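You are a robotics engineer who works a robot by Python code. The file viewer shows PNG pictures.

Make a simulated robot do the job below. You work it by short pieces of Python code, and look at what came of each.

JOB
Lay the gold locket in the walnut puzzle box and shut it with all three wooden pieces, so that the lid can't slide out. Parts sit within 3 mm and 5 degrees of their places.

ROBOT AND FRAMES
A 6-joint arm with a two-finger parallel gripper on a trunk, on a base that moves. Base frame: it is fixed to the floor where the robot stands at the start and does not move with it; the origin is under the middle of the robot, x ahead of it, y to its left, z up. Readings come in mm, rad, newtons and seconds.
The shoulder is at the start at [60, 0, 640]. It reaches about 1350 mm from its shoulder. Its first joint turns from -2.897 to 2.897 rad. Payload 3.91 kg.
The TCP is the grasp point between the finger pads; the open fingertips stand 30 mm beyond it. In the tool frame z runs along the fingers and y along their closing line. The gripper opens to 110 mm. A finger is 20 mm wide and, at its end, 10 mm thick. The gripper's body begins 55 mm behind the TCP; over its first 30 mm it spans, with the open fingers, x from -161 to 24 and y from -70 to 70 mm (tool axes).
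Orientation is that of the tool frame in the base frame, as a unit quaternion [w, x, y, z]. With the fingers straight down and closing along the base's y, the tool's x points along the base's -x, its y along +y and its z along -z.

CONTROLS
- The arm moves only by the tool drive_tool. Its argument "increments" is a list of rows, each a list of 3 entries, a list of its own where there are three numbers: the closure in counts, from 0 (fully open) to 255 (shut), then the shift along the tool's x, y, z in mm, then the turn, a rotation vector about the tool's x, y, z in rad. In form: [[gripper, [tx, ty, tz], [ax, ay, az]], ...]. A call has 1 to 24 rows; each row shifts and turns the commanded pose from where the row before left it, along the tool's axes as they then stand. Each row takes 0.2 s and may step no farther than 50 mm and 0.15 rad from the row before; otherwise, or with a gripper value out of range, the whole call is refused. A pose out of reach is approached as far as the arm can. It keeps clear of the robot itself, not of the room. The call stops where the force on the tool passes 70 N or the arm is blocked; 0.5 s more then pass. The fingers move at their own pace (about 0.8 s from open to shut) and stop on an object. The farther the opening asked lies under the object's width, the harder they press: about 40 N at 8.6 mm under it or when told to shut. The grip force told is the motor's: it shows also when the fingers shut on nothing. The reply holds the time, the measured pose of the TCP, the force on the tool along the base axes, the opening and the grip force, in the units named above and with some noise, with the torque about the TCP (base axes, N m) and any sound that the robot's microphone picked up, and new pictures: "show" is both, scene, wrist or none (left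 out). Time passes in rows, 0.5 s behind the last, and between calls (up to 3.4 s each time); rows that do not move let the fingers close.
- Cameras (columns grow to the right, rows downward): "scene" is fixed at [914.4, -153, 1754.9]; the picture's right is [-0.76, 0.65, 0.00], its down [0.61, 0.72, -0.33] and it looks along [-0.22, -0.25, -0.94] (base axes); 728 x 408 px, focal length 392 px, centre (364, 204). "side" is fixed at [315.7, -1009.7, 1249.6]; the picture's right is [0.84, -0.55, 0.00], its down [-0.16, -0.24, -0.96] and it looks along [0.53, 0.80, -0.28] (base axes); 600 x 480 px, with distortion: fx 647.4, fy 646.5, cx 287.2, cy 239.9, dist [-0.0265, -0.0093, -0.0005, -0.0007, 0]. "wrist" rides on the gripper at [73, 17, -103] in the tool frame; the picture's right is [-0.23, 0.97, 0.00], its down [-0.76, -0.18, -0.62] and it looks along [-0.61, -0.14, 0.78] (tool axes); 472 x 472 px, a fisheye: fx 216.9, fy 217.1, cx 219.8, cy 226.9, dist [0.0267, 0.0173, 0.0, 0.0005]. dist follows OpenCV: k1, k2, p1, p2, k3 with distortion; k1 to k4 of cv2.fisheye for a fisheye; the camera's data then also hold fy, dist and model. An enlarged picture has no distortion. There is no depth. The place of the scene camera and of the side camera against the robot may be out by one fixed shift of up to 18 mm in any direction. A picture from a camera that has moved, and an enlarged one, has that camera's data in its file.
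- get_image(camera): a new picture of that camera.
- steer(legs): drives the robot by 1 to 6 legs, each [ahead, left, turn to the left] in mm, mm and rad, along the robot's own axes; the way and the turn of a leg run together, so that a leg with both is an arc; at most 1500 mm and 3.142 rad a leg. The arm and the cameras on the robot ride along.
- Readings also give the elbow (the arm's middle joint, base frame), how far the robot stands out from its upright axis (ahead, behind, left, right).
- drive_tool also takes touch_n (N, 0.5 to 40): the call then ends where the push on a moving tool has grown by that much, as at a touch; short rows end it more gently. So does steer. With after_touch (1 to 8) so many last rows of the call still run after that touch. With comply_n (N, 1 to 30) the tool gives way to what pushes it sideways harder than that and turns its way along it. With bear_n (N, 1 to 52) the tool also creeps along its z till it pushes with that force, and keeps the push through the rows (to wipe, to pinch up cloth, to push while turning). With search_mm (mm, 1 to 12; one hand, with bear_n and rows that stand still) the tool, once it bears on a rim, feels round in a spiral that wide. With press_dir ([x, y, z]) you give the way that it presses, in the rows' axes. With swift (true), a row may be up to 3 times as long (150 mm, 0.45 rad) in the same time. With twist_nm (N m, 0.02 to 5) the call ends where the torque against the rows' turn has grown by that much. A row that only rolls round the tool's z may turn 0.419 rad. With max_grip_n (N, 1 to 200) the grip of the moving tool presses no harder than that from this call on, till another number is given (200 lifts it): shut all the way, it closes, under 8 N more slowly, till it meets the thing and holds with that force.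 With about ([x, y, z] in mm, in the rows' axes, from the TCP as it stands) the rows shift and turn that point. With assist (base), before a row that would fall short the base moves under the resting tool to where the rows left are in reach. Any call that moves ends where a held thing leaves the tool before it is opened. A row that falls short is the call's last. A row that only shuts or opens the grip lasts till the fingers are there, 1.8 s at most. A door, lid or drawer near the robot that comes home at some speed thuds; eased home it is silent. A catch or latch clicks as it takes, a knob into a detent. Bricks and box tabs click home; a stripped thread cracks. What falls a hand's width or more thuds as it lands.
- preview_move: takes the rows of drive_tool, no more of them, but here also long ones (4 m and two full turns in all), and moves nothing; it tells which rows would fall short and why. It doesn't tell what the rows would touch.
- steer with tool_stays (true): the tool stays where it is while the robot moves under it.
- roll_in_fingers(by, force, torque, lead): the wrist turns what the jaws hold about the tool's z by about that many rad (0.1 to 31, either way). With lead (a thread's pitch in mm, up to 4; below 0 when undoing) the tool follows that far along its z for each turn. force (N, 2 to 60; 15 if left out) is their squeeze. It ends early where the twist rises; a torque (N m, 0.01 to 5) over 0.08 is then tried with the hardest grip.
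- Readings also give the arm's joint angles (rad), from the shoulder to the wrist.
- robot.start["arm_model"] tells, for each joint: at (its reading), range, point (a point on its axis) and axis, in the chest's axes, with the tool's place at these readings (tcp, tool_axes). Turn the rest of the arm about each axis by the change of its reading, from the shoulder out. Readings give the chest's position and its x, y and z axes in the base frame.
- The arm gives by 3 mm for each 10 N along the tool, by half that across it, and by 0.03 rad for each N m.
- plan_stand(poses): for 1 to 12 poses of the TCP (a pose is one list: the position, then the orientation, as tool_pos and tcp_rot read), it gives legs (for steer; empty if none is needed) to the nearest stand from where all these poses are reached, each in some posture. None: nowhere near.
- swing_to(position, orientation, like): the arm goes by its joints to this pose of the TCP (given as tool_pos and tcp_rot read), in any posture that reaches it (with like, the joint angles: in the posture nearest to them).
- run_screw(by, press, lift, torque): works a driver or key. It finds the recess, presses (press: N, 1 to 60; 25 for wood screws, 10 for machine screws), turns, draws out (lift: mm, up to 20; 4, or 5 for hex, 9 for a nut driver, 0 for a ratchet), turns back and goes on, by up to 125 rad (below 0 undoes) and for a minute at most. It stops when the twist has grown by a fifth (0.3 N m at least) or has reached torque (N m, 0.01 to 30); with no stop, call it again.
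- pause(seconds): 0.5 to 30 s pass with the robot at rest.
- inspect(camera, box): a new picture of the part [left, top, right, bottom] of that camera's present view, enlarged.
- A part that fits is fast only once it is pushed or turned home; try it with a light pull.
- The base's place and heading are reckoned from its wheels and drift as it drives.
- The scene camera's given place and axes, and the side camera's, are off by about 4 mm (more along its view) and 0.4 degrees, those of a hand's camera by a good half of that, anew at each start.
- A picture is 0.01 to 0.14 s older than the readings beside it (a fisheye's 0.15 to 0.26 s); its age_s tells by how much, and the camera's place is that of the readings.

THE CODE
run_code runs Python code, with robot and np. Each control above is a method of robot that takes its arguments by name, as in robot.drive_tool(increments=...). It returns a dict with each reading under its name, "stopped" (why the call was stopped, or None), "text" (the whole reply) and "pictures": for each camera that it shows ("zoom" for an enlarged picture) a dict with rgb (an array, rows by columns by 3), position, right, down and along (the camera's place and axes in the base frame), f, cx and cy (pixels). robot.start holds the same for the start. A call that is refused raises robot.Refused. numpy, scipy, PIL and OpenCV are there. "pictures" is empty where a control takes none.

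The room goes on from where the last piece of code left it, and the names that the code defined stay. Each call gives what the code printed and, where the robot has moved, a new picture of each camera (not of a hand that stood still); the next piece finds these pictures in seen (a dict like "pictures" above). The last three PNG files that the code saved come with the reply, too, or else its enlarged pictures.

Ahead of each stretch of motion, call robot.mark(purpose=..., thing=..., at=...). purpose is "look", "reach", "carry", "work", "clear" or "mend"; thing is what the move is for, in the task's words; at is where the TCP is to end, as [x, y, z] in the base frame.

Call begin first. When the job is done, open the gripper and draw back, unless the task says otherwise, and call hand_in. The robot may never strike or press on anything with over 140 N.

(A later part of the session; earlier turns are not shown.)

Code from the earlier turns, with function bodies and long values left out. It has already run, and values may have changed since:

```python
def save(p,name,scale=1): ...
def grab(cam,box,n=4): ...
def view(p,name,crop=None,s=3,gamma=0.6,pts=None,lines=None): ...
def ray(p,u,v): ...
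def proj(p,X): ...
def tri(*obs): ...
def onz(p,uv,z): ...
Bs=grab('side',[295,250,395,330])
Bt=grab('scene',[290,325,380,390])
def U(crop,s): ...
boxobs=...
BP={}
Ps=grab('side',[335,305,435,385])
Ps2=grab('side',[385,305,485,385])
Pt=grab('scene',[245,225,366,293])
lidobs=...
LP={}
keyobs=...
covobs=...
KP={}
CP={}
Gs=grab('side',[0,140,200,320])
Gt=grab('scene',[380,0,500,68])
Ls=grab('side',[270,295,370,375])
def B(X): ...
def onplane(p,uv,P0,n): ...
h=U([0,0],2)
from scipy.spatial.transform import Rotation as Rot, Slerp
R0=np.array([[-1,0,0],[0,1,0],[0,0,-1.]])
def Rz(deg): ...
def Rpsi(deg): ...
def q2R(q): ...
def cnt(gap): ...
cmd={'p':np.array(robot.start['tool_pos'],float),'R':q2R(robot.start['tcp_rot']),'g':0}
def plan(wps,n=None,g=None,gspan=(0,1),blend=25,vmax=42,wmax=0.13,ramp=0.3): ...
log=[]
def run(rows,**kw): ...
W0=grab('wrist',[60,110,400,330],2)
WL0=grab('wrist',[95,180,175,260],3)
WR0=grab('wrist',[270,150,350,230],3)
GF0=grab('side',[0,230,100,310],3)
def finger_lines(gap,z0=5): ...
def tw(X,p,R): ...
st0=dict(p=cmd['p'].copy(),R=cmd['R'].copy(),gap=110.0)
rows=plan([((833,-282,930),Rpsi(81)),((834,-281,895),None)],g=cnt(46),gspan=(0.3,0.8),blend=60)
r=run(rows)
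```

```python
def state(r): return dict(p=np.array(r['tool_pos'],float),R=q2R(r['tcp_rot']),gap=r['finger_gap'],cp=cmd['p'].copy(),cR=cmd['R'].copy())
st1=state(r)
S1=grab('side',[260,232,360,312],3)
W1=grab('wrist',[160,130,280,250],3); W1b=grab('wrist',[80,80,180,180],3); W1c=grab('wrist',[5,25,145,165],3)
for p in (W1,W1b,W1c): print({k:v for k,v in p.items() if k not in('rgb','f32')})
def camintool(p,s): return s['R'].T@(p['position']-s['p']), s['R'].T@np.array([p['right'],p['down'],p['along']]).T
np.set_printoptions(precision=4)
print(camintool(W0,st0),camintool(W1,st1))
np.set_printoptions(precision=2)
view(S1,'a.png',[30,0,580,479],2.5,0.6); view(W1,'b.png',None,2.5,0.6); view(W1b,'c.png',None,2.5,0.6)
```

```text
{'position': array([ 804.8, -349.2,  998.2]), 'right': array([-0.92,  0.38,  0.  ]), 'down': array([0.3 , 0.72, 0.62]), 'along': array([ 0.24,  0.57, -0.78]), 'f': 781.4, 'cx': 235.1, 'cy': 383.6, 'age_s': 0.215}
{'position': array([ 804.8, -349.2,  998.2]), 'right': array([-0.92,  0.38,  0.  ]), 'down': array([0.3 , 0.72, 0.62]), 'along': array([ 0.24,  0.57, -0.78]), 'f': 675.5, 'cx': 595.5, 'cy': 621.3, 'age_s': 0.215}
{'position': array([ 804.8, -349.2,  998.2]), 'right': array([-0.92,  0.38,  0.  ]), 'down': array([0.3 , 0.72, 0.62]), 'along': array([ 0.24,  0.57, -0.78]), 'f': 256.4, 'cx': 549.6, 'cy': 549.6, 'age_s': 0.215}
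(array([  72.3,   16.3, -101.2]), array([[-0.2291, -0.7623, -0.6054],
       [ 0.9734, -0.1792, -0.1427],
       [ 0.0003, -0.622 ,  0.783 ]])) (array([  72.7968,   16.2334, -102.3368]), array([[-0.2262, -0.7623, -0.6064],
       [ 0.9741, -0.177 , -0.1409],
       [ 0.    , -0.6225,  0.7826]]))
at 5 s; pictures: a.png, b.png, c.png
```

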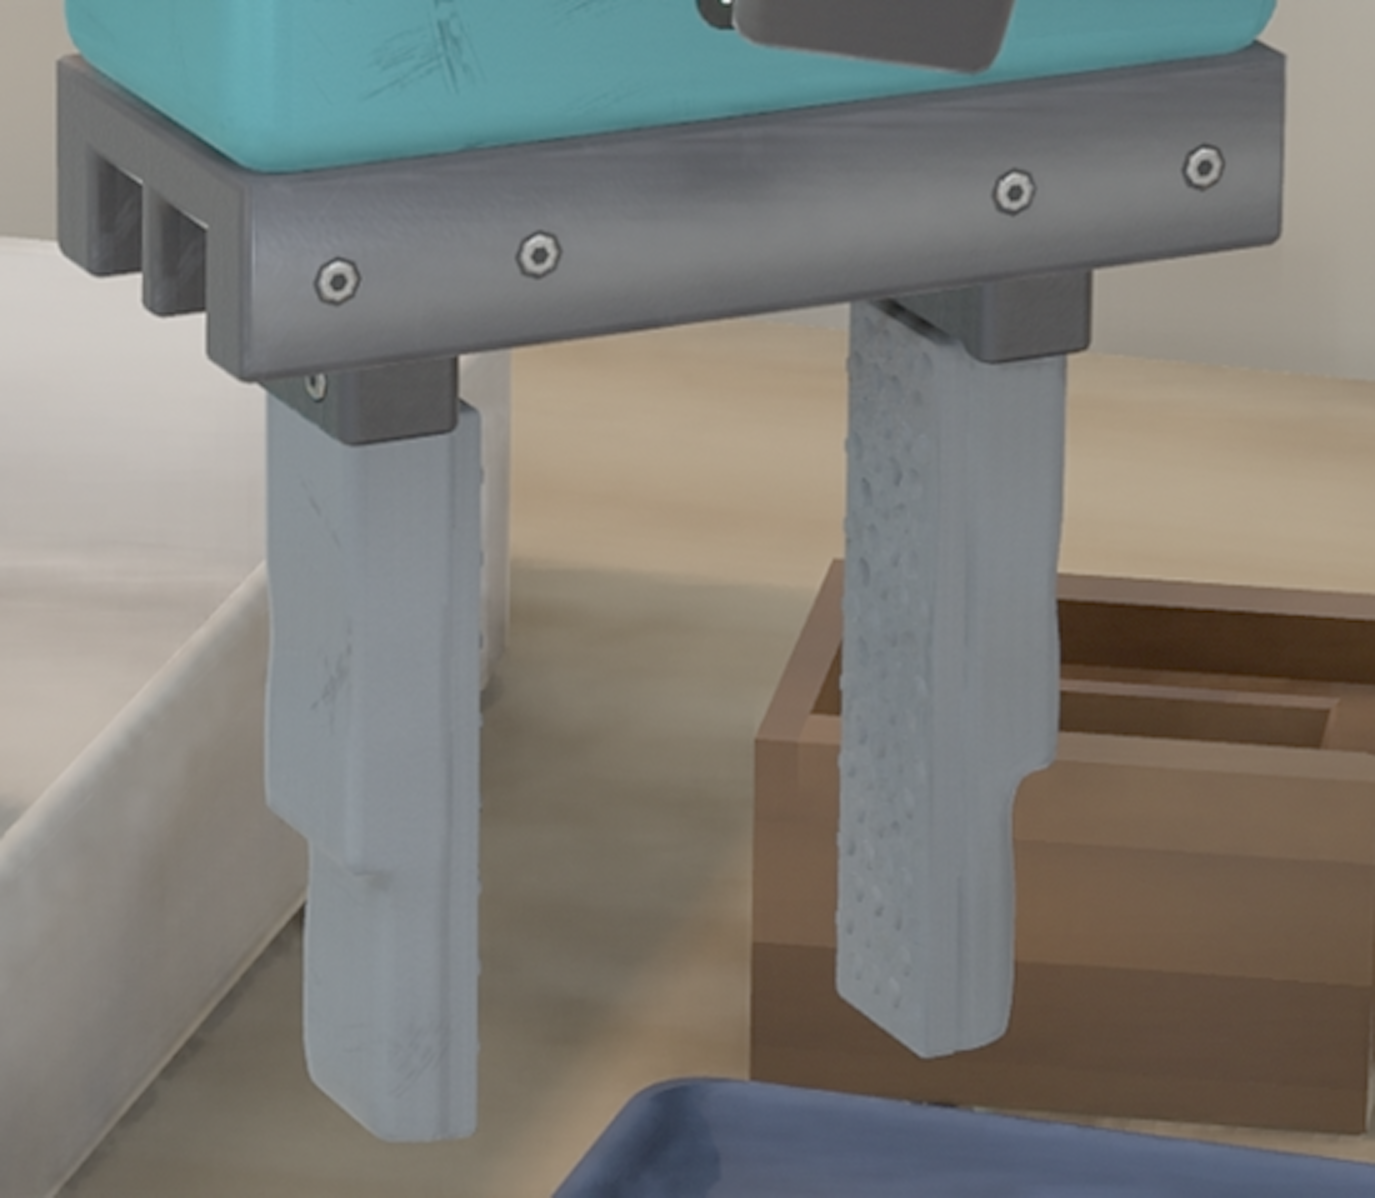

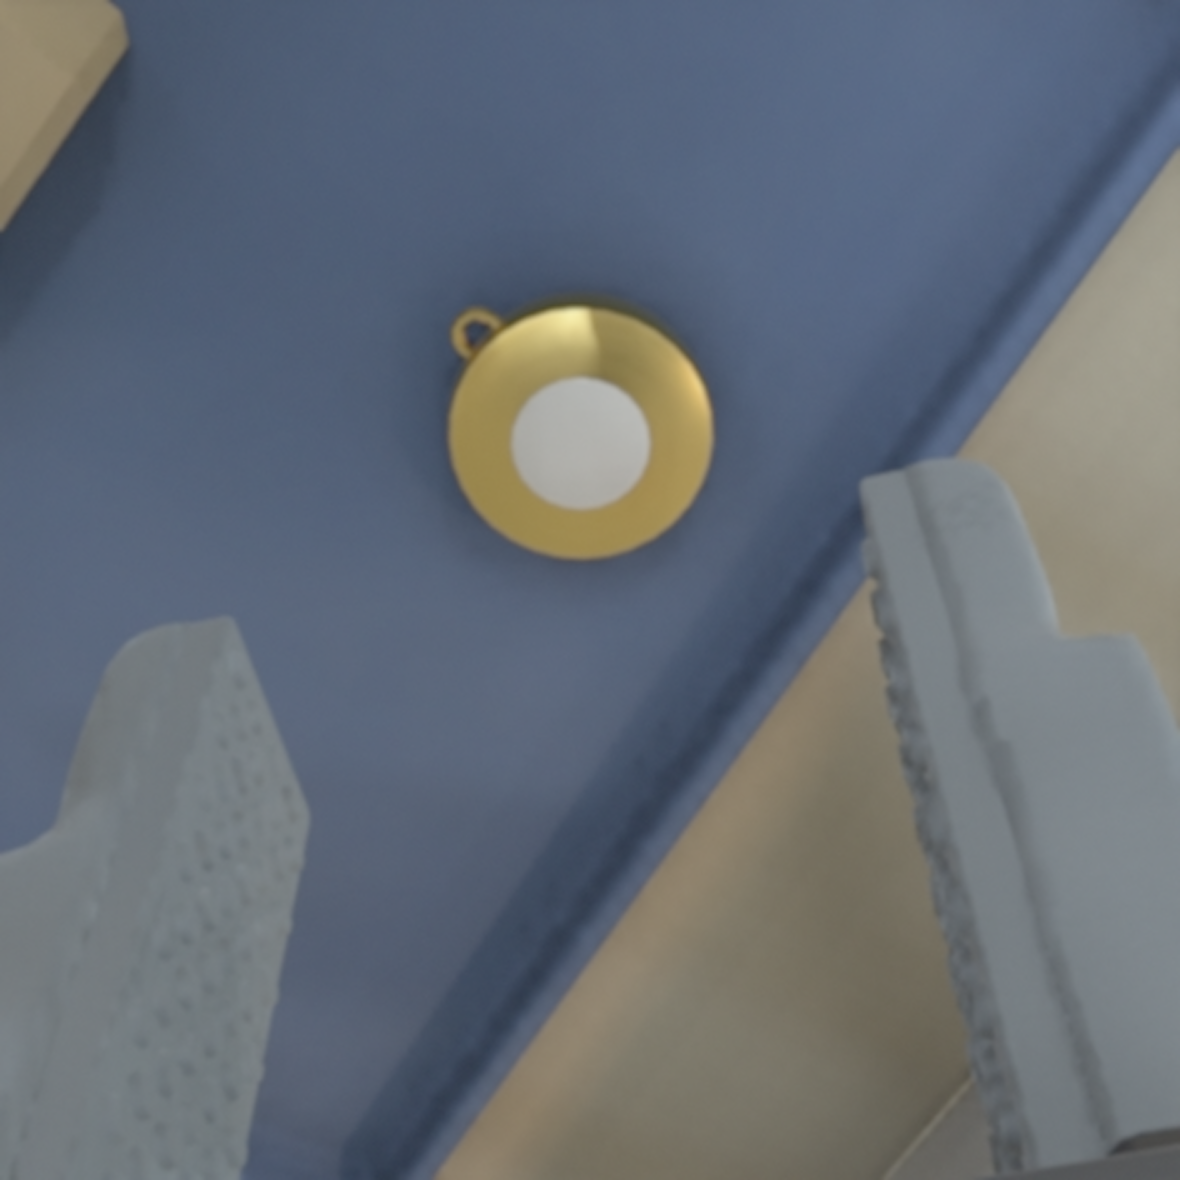

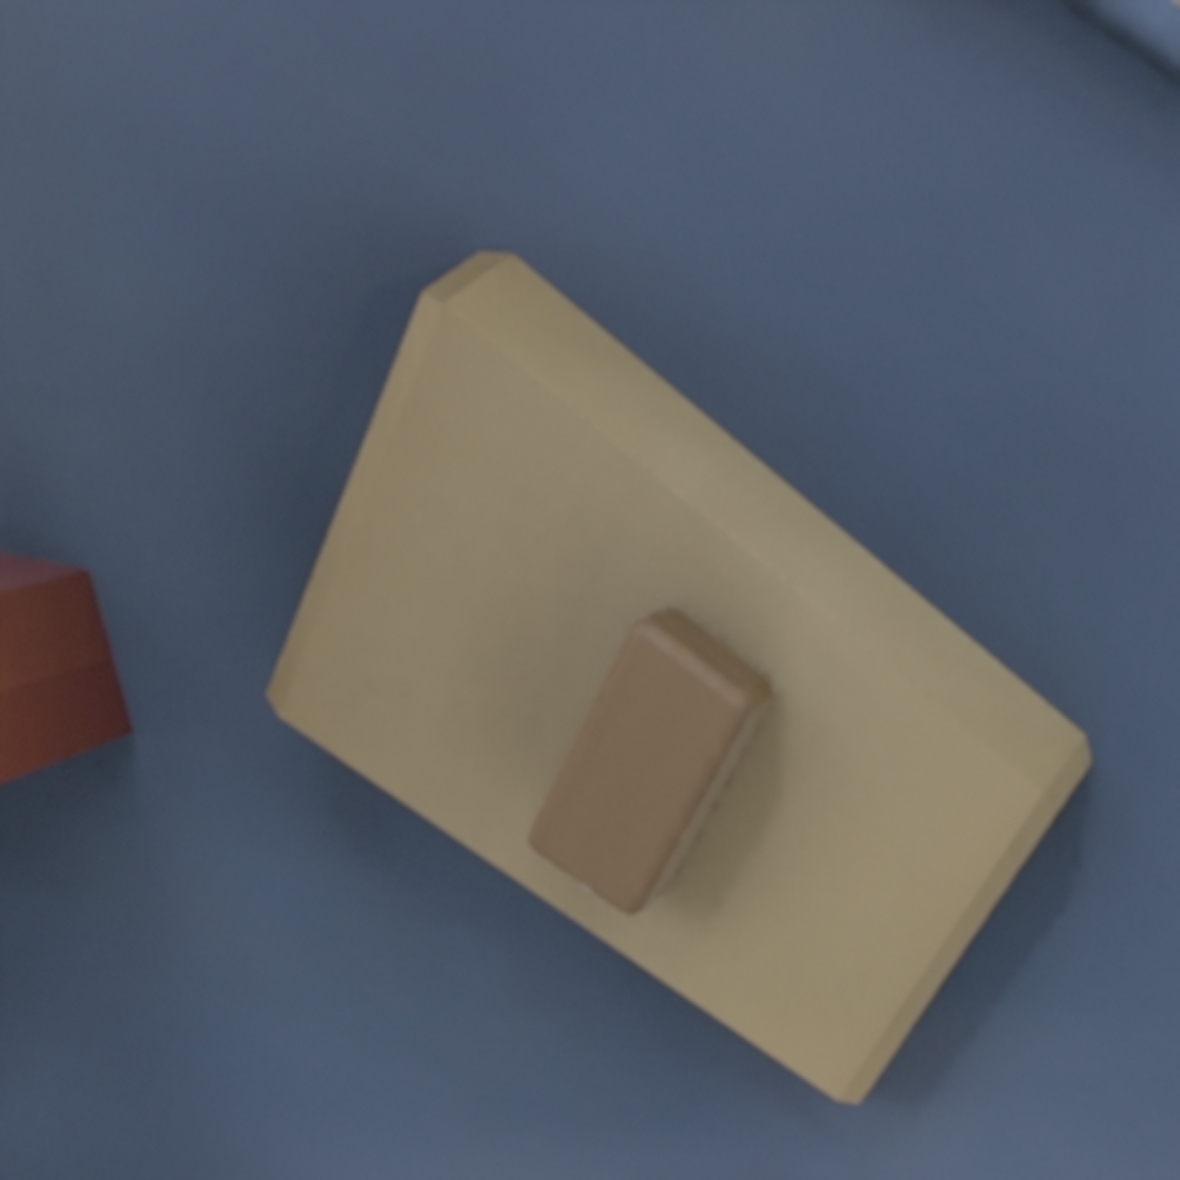

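```python
W1d=grab('wrist',[22,28,102,108],3); W1e=grab('wrist',[4,104,84,184],3)
Wsa=grab('wrist',[70,250,150,330],2); Wsb=grab('wrist',[270,220,350,300],2)
view(W1d,'a.png',None,2.5,0.6); view(W1e,'b.png',None,2.5,0.6)
both={'rgb':np.hstack([Wsa['rgb'],Wsb['rgb']])}; view(both,'c.png',None,1.5,0.6)
```

```text
at 5 s; pictures: a.png, b.png, c.png
```

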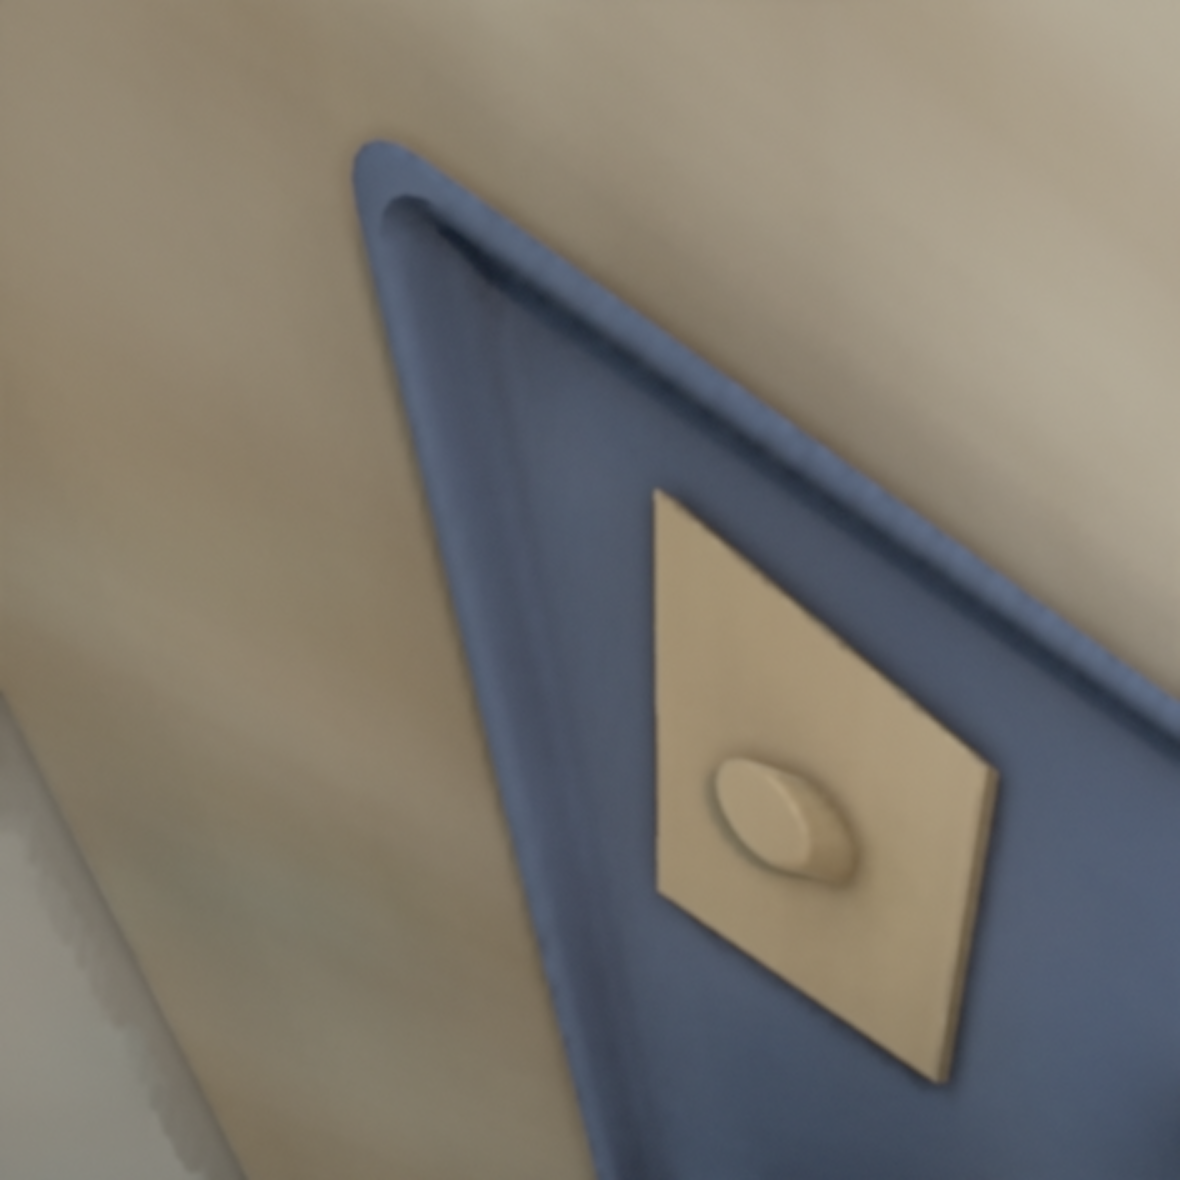

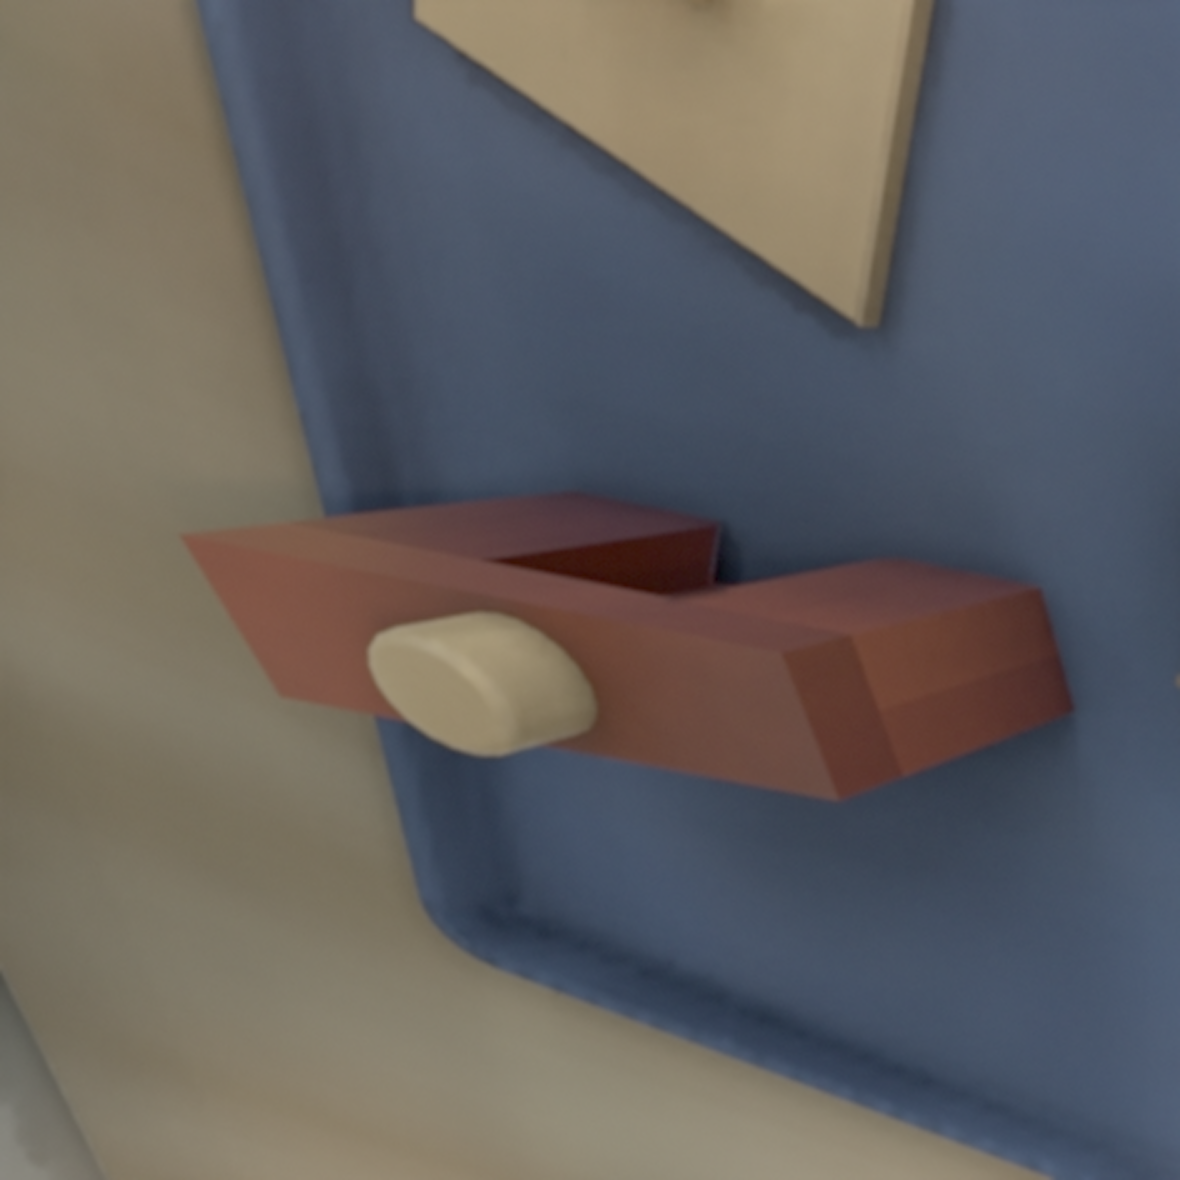

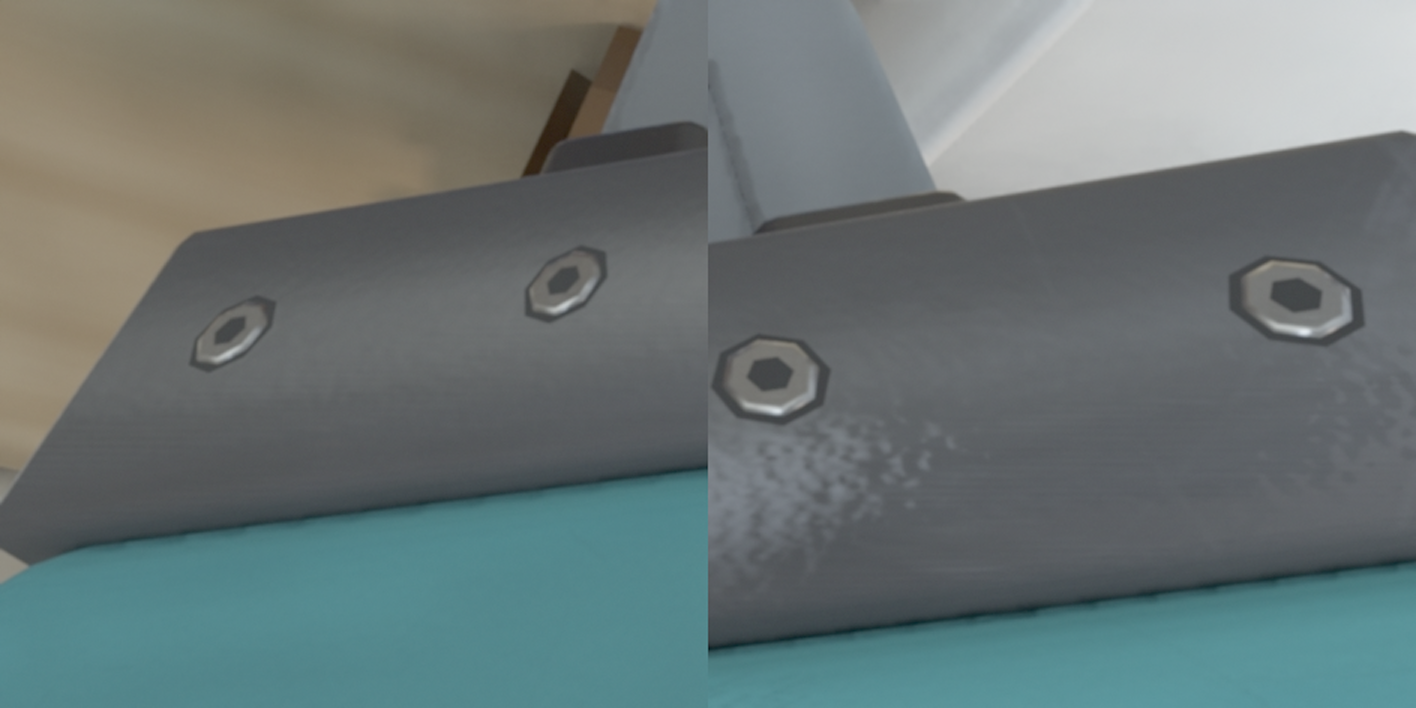

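```python
from scipy.optimize import least_squares
def orth(M):
    Uu,_,Vt=np.linalg.svd(M);return Uu@Vt
def axes(p): return orth(np.array([p['right'],p['down'],p['along']]).T)
rv=lambda a:Rot.from_rotvec(np.radians(a)).as_matrix()
HEp=np.array([72.7,16.6,-102.6]); HER=orth((camintool(W0,st0)[1]+camintool(W1,st1)[1])/2)
NOM={'side':(np.array(Bs['position']),axes(Bs)),'scene':(np.array(Bt['position']),axes(Bt))}
PAR={};PRI={};OBS=[];ST={};EXTRA=[]
def par(n,v,s=None):
    PAR[n]=np.array(v,float)
    if s is not None: PRI[n]=(np.array(v,float),np.broadcast_to(np.array(s,float),np.shape(v)))
par('shift',[0,0,0],12);par('side',[0]*6,[4,4,4,.4,.4,.4]);par('scene',[0]*6,[4,4,6,.4,.4,.4]);par('he',[0]*6,[2.5,2.5,3,.3,.3,.3])
par('screw',[21,24,44,-62],5);par('pad',[9.7,29.8,0],[0.3,0.2,0.3]);par('fs',[0,0,0],0.003)
def station(k,s,sp=0.7,sr=0.25):
    ST[k]=s;par('st%s'%k,[0]*7,[sp,sp,sp,sr,sr,sr,0.4])
def toolpose(P,k):
    d=P['st%s'%k];return ST[k]['p']+d[:3],rv(d[3:6])@ST[k]['R'],ST[k]['gap']+d[6]
def campose(P,cam):
    if cam in NOM:
        p,R=NOM[cam];d=P[cam];return p+P['shift']+d[:3],rv(d[3:])@R,1+P['fs'][0 if cam=='side' else 1]
    p,R,_=toolpose(P,cam);d=P['he'];return p+R@(HEp+d[:3]),R@rv(d[3:])@HER,1+P['fs'][2]
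def point(P,n):
    if isinstance(n,str): return P[n]
    if callable(n): return n(P)
    p,R,gap=toolpose(P,n[1])
    if n[0]=='screw':
        s=P['screw'];X=[s[0]*n[2],np.sign(n[3])*s[abs(n[3])],s[3]]
    else:
        s=P['pad'];X=[s[0]*n[2],n[3]*(gap/2+s[2]),s[1]]
    return p+R@np.array(X)
def pj(cp,pic,X):
    d=(X-cp[0])@cp[1];return np.array([pic['cx'],pic['cy']])+pic['f']*cp[2]*d[...,:2]/d[...,2:]
def ob(cam,pic,n,uv,s=0.7): OBS.append((cam,{k:pic[k] for k in('f','cx','cy')},n,np.array(uv,float),s))
def solve(free=None,verbose=True,thr=2.5):
    names=list(PAR) if free is None else free
    idx=np.cumsum([0]+[PAR[n].size for n in names])
    def un(x):
        P=dict(PAR);P.update({n:x[idx[i]:idx[i+1]] for i,n in enumerate(names)});return P
    def res(x):
        P=un(x);cc={};out=[]
        for cam,pic,n,uv,s in OBS:
            if cam not in cc: cc[cam]=campose(P,cam)
            out.append((pj(cc[cam],pic,point(P,n))-uv)/s)
        for n in names:
            if n in PRI: out.append((P[n]-PRI[n][0])/PRI[n][1])
        for f in EXTRA: out.append(np.atleast_1d(f(P)))
        return np.concatenate(out)
    so=least_squares(res,np.concatenate([PAR[n] for n in names]),loss='soft_l1',f_scale=2,x_scale='jac',max_nfev=40)
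    PAR.update(un(so.x))
    sd=np.sqrt(np.diag(np.linalg.pinv(so.jac.T@so.jac)));SD={n:sd[idx[i]:idx[i+1]] for i,n in enumerate(names)}
    if verbose:
        print('cost',so.cost,'n',len(so.fun),len(so.x))
        for i,o in enumerate(OBS):
            e=so.fun[2*i:2*i+2]
            if np.abs(e).max()>thr: print('  big',o[0],o[2],e*o[4])
    return SD
for pre,obs,D,ps,pt in(('b',boxobs,BP,Bs,Bt),('l',lidobs,LP,Ps,Pt),('k',keyobs,KP,Ps2,Pt),('c',covobs,CP,Ps2,Pt)):
    for k,(a,b) in obs.items():
        n=pre+'_'+k;par(n,D[k]-[0,0,18]);s=1.3 if pre=='l' or k.startswith(('ten','poc')) else 0.6
        ob('side',ps,n,a,s);ob('scene',pt,n,b,s)
par('locket',[835,-280,819]);ob('side',Ls,'locket',U([150,200],6)(444,214),0.5);ob('scene',Pt,'locket',h(1291.5,590),0.5)
w=U([0,0],2.5)
station(0,st0,1.0,0.3);station(1,st1)
ob(1,W1,'locket',w(581,443),0.5)
for n,q in {'l_tNR':(440,305),'l_bNR':(513,254),'l_bNL':(1087,735),'l_tFL':(838,1101),'l_tFR':(279,716),'l_tNL':(1035,787)}.items(): ob(1,W1b,n,w(*q),1.3)
for n,q in {'c_NR':(653,486),'c_NL':(988,769),'c_FL':(937,1084),'c_FR':(657,891),'c_knob':(759,813)}.items(): ob(1,W1d,n,w(*q),1.0)
for n,q in {'k_NR':(181,536),'k_NL':(783,653),'k_FL':(840,801),'k_FR':(281,696),'k_bNL':(1039,588),'k_bFL':(1074,709),'k_knob':(430,690)}.items(): ob(1,W1e,n,w(*q),1.0)
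w15=U([0,0],1.5)
ob(1,Wsa,('screw',1,1,-2),w15(230,331),1);ob(1,Wsa,('screw',1,1,-1),w15(563,281),1);ob(1,Wsb,('screw',1,1,1),w15(770-708,374),1);ob(1,Wsb,('screw',1,1,2),w15(1296-708,295),1)
s1=U([30,0],2.5)
for j,q in {2:(338,282),1:(539,255.5),-1:(1015,191.5),-2:(1205,166.5)}.items(): ob('side',S1,('screw',1,1,j),s1(*q),0.4)
ob('scene',Gt,('screw',0,-1,1),h(800,201),0.7);ob('scene',Gt,('screw',0,-1,2),h(895,280),0.7)
ob('side',S1,('pad',1,1,-1),s1(924,1058),1);ob('side',S1,('pad',1,-1,-1),s1(836,994),1);ob('side',S1,('pad',1,1,1),s1(476,1136),1)
ob(1,W1,('pad',1,1,-1),w(233,615),1.5);ob(1,W1,('pad',1,-1,-1),w(311,818),1.5);ob(1,W1,('pad',1,1,1),w(860,480),1.5)
ob(0,WL0,('pad',0,1,-1),h(599,259),1.5);ob(0,WL0,('pad',0,-1,-1),h(711,468),1.5);ob(0,WR0,('pad',0,1,1),h(245,287),1.5);ob(0,WR0,('pad',0,-1,1),h(247,533),2)
ob('side',Gs,('pad',0,1,1),h(14,635),1.5)
EXTRA.append(lambda P:np.r_[[(P[a][2]-P[b][2])/0.1 for a,b in [('b_NL','b_NR'),('b_NL','b_FL'),('b_NL','b_FR'),('k_NL','k_NR'),('k_NL','k_FL'),('k_NL','k_FR'),('c_NL','c_NR'),('c_NL','c_FL'),('c_NL','c_FR'),('k_bNL','l_bNL'),('k_bNL','l_bNR'),('k_bNL','k_bFL')]]])
import time;t0=time.time();SD=solve();print(time.time()-t0)
for n in PAR: print(n,PAR[n] if n!='fs' else PAR[n]*100,SD[n])
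```

```text
cost 72.79887093950349 n 253 132
  big side ('screw', 1, 1, -2) [-0.46  1.1 ]
3.4795145988464355
shift [ -0.27   0.51 -16.89] [3.6  3.36 4.47]
side [ 0.58 -0.93  3.18 -0.22  0.02 -0.04] [3.41 3.5  3.81 0.12 0.1  0.15]
scene [-1.4   1.53 -5.88  0.1   0.09 -0.43] [3.46 3.52 4.49 0.17 0.19 0.15]
he [ 1.13  2.27 -1.4  -0.12  0.04  0.  ] [0.66 0.17 0.76 0.05 0.2  0.08]
screw [ 23.01  24.95  45.47 -62.84] [0.42 0.12 0.2  0.55]
pad [ 9.72 30.2   0.39] [0.11 0.33 0.21]
fs [ 0.24 -0.08 -1.22] [0. 0. 0.]
b_NL [ 928.86 -167.11  850.91] [1.48 1.79 2.57]
b_NR [ 979.99 -216.84  850.88] [1.55 1.78 2.57]
b_FL [ 973.01 -121.98  850.95] [1.61 1.95 2.58]
b_FR [1023.91 -171.65  850.92] [1.69 1.92 2.58]
b_iFL [ 970.15 -132.18  850.89] [1.59 1.92 2.6 ]
b_iNL [ 939.08 -164.09  850.85] [1.5  1.81 2.56]
b_tenN [ 998.26 -209.17  839.1 ] [1.63 1.85 2.62]
b_tenF [1016.76 -190.31  839.14] [1.69 1.91 2.65]
b_pocFR [1010.32 -172.72  841.29] [1.69 1.93 2.65]
b_pocFL [ 972.41 -135.22  841.19] [1.63 1.95 2.65]
l_tNL [ 863.02 -328.64  821.28] [1.35 1.52 2.51]
l_tNR [ 890.78 -383.89  820.71] [1.38 1.53 2.5 ]
l_tFR [ 930.25 -364.14  821.12] [1.44 1.6  2.53]
l_tFL [ 903.08 -308.44  820.91] [1.4  1.59 2.54]
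l_bNL [ 858.97 -330.27  810.95] [1.33 1.52 2.53]
l_bNR [ 886.48 -385.93  810.93] [1.37 1.53 2.53]
k_NL [ 944.32 -382.19  853.61] [1.43 1.6  2.47]
k_NR [ 990.54 -413.01  853.59] [1.53 1.69 2.47]
k_FR [ 999.16 -400.32  853.6 ] [1.54 1.7  2.47]
k_FL [ 953.09 -369.31  853.65] [1.44 1.62 2.47]
k_bNL [ 944.11 -382.6   810.96] [1.45 1.62 2.53]
k_bFL [ 952.78 -369.75  811.  ] [1.47 1.63 2.53]
k_knob [ 971.62 -391.51  863.51] [1.48 1.65 2.46]
c_NL [ 893.85 -433.76  814.21] [1.38 1.55 2.5 ]
c_NR [ 913.29 -469.87  814.18] [1.43 1.6  2.49]
c_FR [ 957.79 -445.37  814.28] [1.49 1.66 2.5 ]
c_FL [ 938.48 -409.57  814.25] [1.45 1.62 2.5 ]
c_knob [ 925.85 -439.65  824.06] [1.43 1.6  2.48]
locket [ 834.61 -278.07  818.93] [1.29 1.51 2.5 ]
st0 [ 4.1  -0.44  2.69  0.2  -0.06 -0.16  0.13] [1.98 0.97 2.06 0.31 0.28 0.3  0.34]
st1 [ 1.63 -2.3   6.46 -0.12  0.06 -0.08  0.17] [1.26 1.47 2.37 0.19 0.12 0.16 0.32]
at 5 s; pictures: none, as the robot has not moved
```

```python
PRI['st0']=(np.zeros(7),np.array([4,4,4,.5,.5,.5,.4]));PRI['st1']=(np.zeros(7),np.array([.4,.4,.4,.3,.3,.3,.4]))
PRI['fs']=(np.zeros(3),np.array([0.005,0.005,0.01]));PRI['shift']=(np.zeros(3),np.ones(3)*20)
SD=solve()
for n in PAR:
    if n[1]!='_' or n in('b_NL','k_knob','c_knob','l_bNL','k_bNL'): print(n,PAR[n] if n!='fs' else PAR[n]*100,SD[n])
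p,R,g=toolpose(PAR,1);print('locket - tcp',PAR['locket']-p,'tray z - tcp',PAR['k_bNL'][2]-p[2])
def cpic(cam,pic):
    cp=campose(PAR,cam);q=dict(pic);q.update(position=cp[0],right=cp[1][:,0],down=cp[1][:,1],along=cp[1][:,2],f=pic['f']*cp[2]);return q
q=cpic(1,W1);zl=PAR['locket'][2]-2
print('dia',np.linalg.norm(onz(q,w(449,433),zl)-onz(q,w(713.5,428),zl)), 'ring',onz(q,w(477,333),zl-2)-PAR['locket'])
q=cpic('side',Ls);ul=U([150,200],6);dv=q['position']-PAR['locket'];dv[2]=0;dv/=np.linalg.norm(dv)
for y in(388,437,494): print(onplane(q,ul(440,y),PAR['locket']+dv*13.7,dv)[2]-PAR['k_bNL'][2])
```

```text
cost 24.926050668805686 n 253 132
shift [ -1.24   2.57 -17.81] [3.75 3.72 4.26]
side [ 1.54 -0.29  1.64 -0.36  0.19  0.  ] [3.55 3.57 3.68 0.12 0.1  0.17]
scene [-1.59  0.39 -5.59  0.27  0.07 -0.38] [3.55 3.55 4.79 0.18 0.2  0.17]
he [ 2.38  2.44 -3.38 -0.1   0.03  0.01] [0.67 0.17 0.75 0.05 0.21 0.08]
screw [ 23.59  25.02  45.59 -64.07] [0.43 0.12 0.21 0.5 ]
pad [ 9.74 29.81  0.47] [0.11 0.2  0.22]
fs [0.04 0.15 0.01] [0. 0. 0.]
b_NL [ 927.8  -164.05  844.04] [0.76 0.82 0.65]
l_bNL [ 857.78 -327.68  804.54] [0.56 0.59 0.66]
k_bNL [ 943.2  -380.12  804.54] [0.79 0.74 0.65]
k_knob [ 970.72 -389.23  857.37] [0.85 0.8  0.6 ]
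c_knob [ 924.86 -437.43  817.97] [0.8  0.87 0.66]
locket [ 833.27 -275.45  812.65] [0.47 0.52 0.6 ]
st0 [ 3.22  1.46 -1.    0.04 -0.02  0.05  0.11] [1.96 2.03 1.37 0.45 0.42 0.45 0.35]
st1 [-0.03 -0.02  0.02 -0.02  0.    0.03  0.23] [0.4  0.4  0.4  0.21 0.11 0.18 0.33]
locket - tcp [  0.9    4.86 -82.97] tray z - tcp -91.07680680737008
dia 27.16515805757835 ring [  5.77 -13.14  -4.  ]
6.603466308319412
4.361158178358778
1.748967468448086
at 5 s; pictures: none, as the robot has not moved
```

```python
robot.mark(purpose='reach',thing='gold locket',at=[833.3,-275.5,836.5])
c=cmd['p'].copy()
r=run(plan([(c+[0.9,4.9,-30],None),(c+[0.9,4.9,-59.0],None)],n=6,g=cnt(40)))
st2=state(r)
S2=grab('side',[260,268,360,348],3); W2=grab('wrist',[160,140,280,260],3)
view(S2,'a.png',[30,0,580,479],2.5,0.6); view(W2,'b.png',None,2.5,0.6)
```

```text
t: 6.8
tool_pos: [833.9, -276.9, 837.2]
tcp_rot: [-0.002, -0.65, 0.76, 0.001]
contact_force: [-0.1, 1.0, -0.1]
torque: [0.0, -0.02, 0.04]
finger_gap: 40.9
gripper_force: 0.1
joint angles: [0.342, 0.415, 0.0, 1.454, -0.003, 1.271, -1.758]
elbow: [324.4, -93.8, 1165.3]
joints allow a turn about the tool's z of: [4.712, -1.222]
robot x, y, heading: [0.6, 1.2, 0.009]
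stands out: [896.0, 305.0, 305.0, 374.0]
chest position: [63.3, -0.5, 639.8]
chest axes: [[1.0, 0.0, -0.0047], [0.0, 1.0, 0.0013], [0.0047, -0.0013, 1.0]]
cmd [ 834.9 -276.1  836. ] meas-cmd [-1.  -0.8  1.2] rot err deg [-0.06  0.25  0.08]
at 7 s; pictures: scene, wrist, side, a.png, b.png
```

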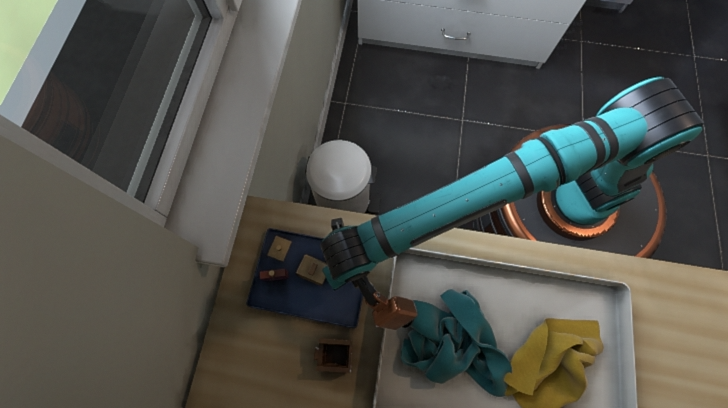

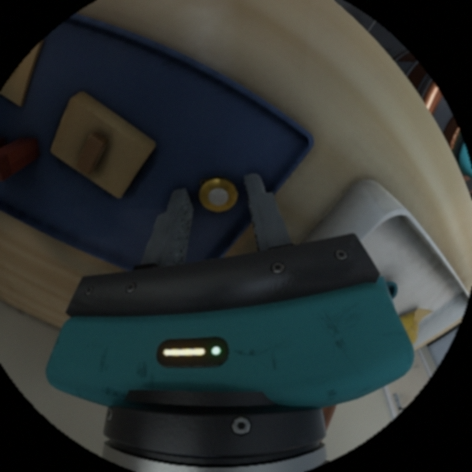

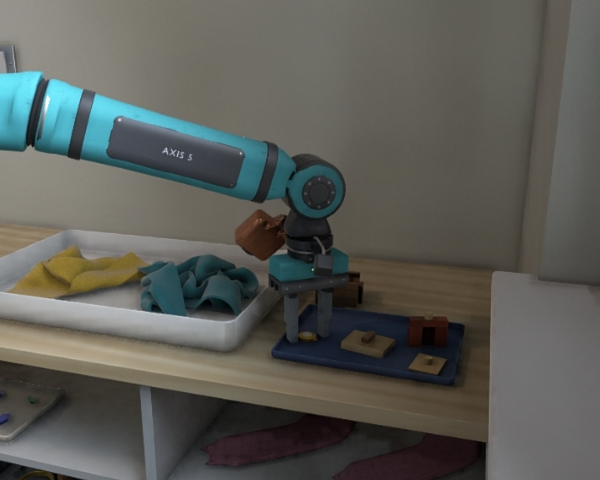

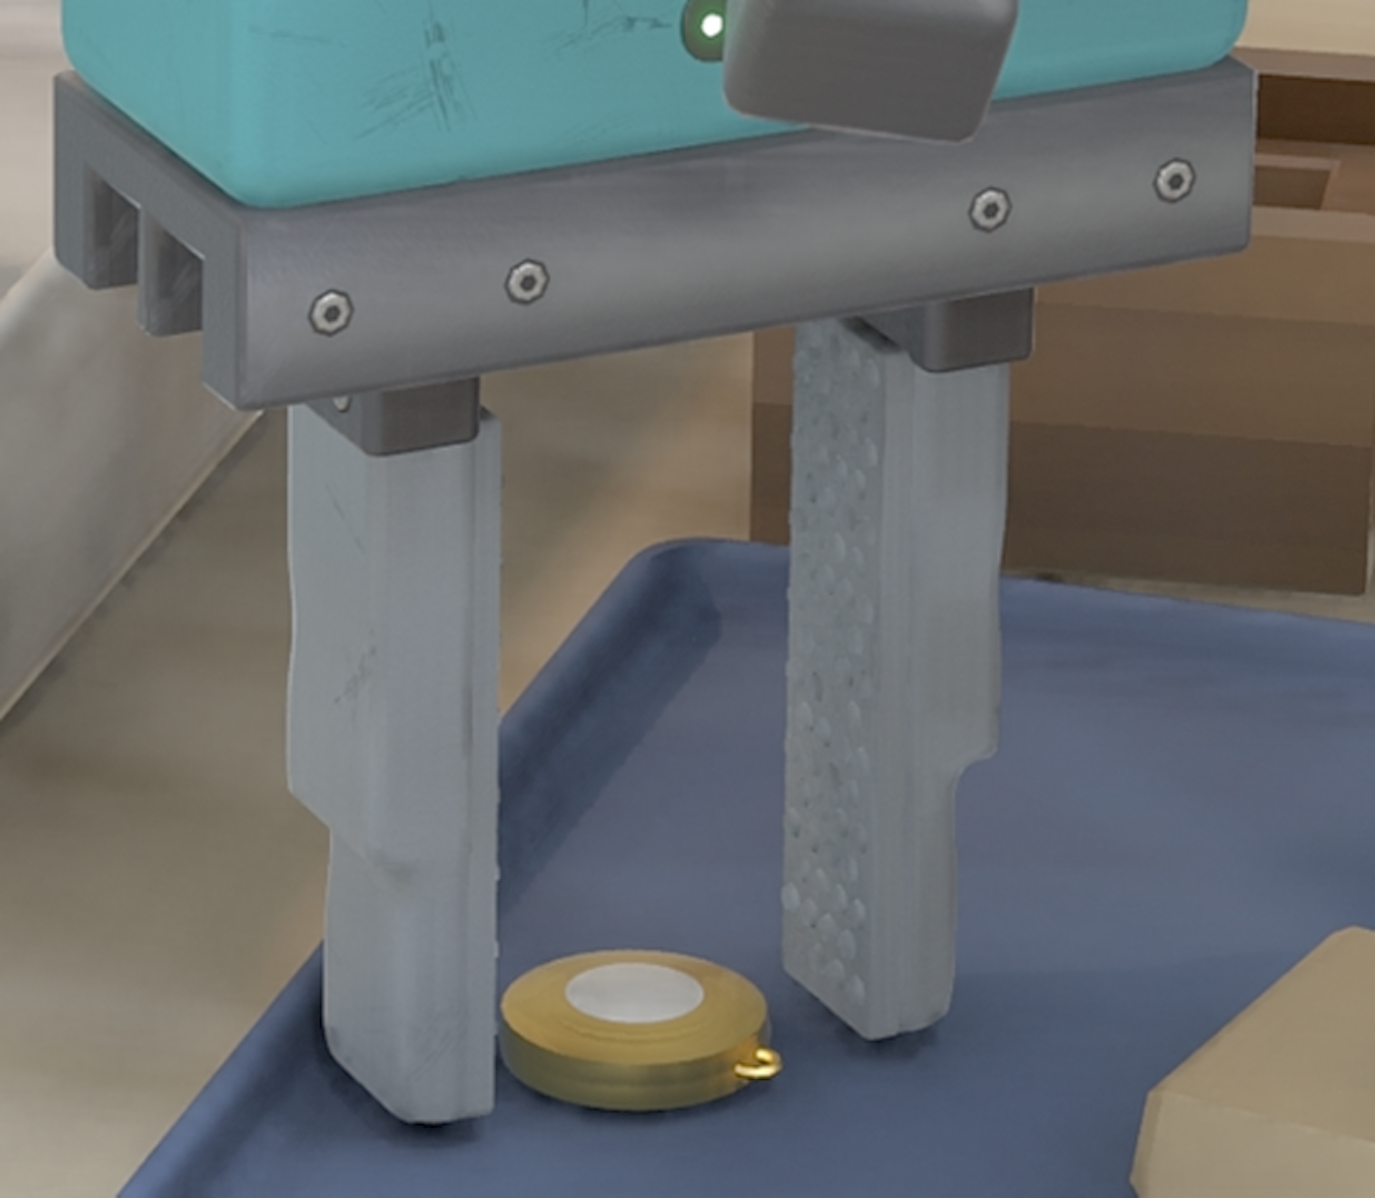

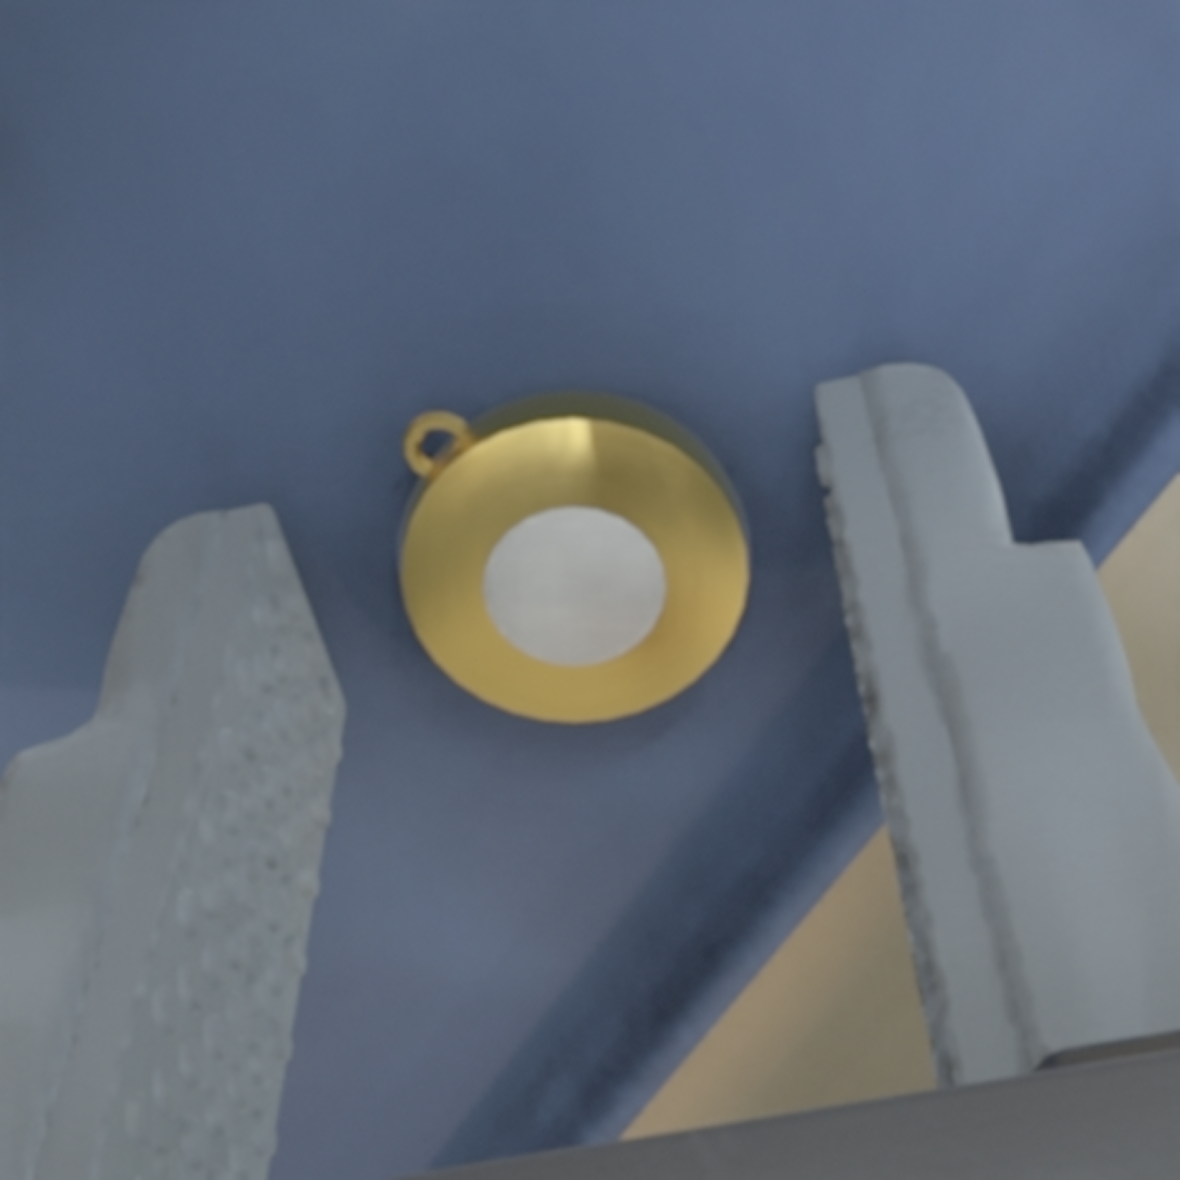

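```python
station(2,st2,0.6)
for j,q in {2:(331,313),1:(527.5,282.5),-1:(990.5,209),-2:(1175,180)}.items(): ob('side',S2,('screw',2,1,j),s1(*q),0.4)
ob('side',S2,('pad',2,1,-1),s1(868,1041),1);ob('side',S2,('pad',2,-1,-1),s1(782,968),1);ob('side',S2,('pad',2,1,1),s1(494,1113),1)
ob(2,W2,('pad',2,1,-1),w(269,502),1.5);ob(2,W2,('pad',2,-1,-1),w(346,706),1.5);ob(2,W2,('pad',2,1,1),w(814,385),1.5)
ob(2,W2,'locket',w(575,586),0.5)
SD=solve()
for n in('he','st1','st2','locket','k_bNL','screw','pad'):print(n,PAR[n],SD[n])
p,R,g=toolpose(PAR,2);print('locket in tool',R.T@(PAR['locket']-p),'tip above tray',p[2]-30-PAR['k_bNL'][2], 'true-cmd',p-cmd['p'])
print(W2['position']-W1['position'],toolpose(PAR,2)[0]-toolpose(PAR,1)[0])
```

```text
cost 29.349473756921988 n 282 139
he [ 2.35  2.44 -3.38 -0.11 -0.    0.02] [0.6  0.16 0.69 0.05 0.18 0.08]
st1 [-0.11 -0.38 -0.05 -0.1   0.02  0.03  0.14] [0.34 0.41 0.35 0.17 0.11 0.16 0.29]
st2 [ 0.19  0.96  0.16  0.05  0.08 -0.01  0.12] [0.37 0.46 0.4  0.18 0.11 0.17 0.29]
locket [ 833.15 -275.99  812.7 ] [0.38 0.49 0.49]
k_bNL [ 943.04 -380.6   804.68] [0.69 0.7  0.54]
screw [ 23.56  25.03  45.62 -64.12] [0.38 0.11 0.19 0.46]
pad [ 9.72 29.82  0.53] [0.1  0.2  0.19]
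locket in tool [ 0.17  0.79 24.66] tip above tray 2.6794133398329905 true-cmd [-0.81  0.16  1.36]
[  3.6   3.1 -58.7] [  1.8    4.74 -58.19]
at 7 s; pictures: none, as the robot has not moved
```

```python
r=run([[cnt(34),[0.1,0.7,0.8],[0,0,0]],[255,[0,0,0],[0,0,0]]],max_grip_n=12)
def boxframe():
    Q={k:PAR['b_'+k] for k in('NL','NR','FL','FR')};C=np.mean(list(Q.values()),0)
    a=Q['NR']-Q['NL']+Q['FR']-Q['FL'];b=Q['FL']-Q['NL']+Q['FR']-Q['NR']
    return C,np.degrees(np.arctan2(a[1],a[0])),np.degrees(np.arctan2(b[1],b[0]))-90,np.linalg.norm(a)/2,np.linalg.norm(b)/2
print(boxframe())
W=grab('wrist',[160,140,280,260],2);view(W,'b.png',None,2.5,0.6)
```

```text
t: 8.2
tool_pos: [833.9, -275.7, 836.2]
tcp_rot: [-0.002, -0.65, 0.76, 0.001]
contact_force: [0.7, 0.1, 1.0]
torque: [0.0, -0.01, 0.0]
finger_gap: 26.9
gripper_force: 9.8
joint angles: [0.342, 0.414, 0.0, 1.459, -0.003, 1.269, -1.758]
elbow: [326.5, -95.8, 1164.4]
joints allow a turn about the tool's z of: [4.712, -1.222]
robot x, y, heading: [0.6, 1.2, 0.009]
stands out: [895.0, 305.0, 305.0, 373.0]
chest position: [63.3, -0.5, 639.8]
chest axes: [[1.0, 0.0, -0.0046], [0.0, 1.0, 0.0013], [0.0046, -0.0013, 1.0]]
cmd [ 834.19 -276.09  835.2 ] meas-cmd [-0.29  0.39  1.  ] rot err deg [-0.06  0.25  0.08]
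(array([ 975.41, -166.81,  844.07]), np.float64(-44.21371604995598), np.float64(-44.24956768005285), np.float64(71.48351145819807), np.float64(63.317082563117985))
at 8 s; pictures: scene, wrist, side, b.png
```

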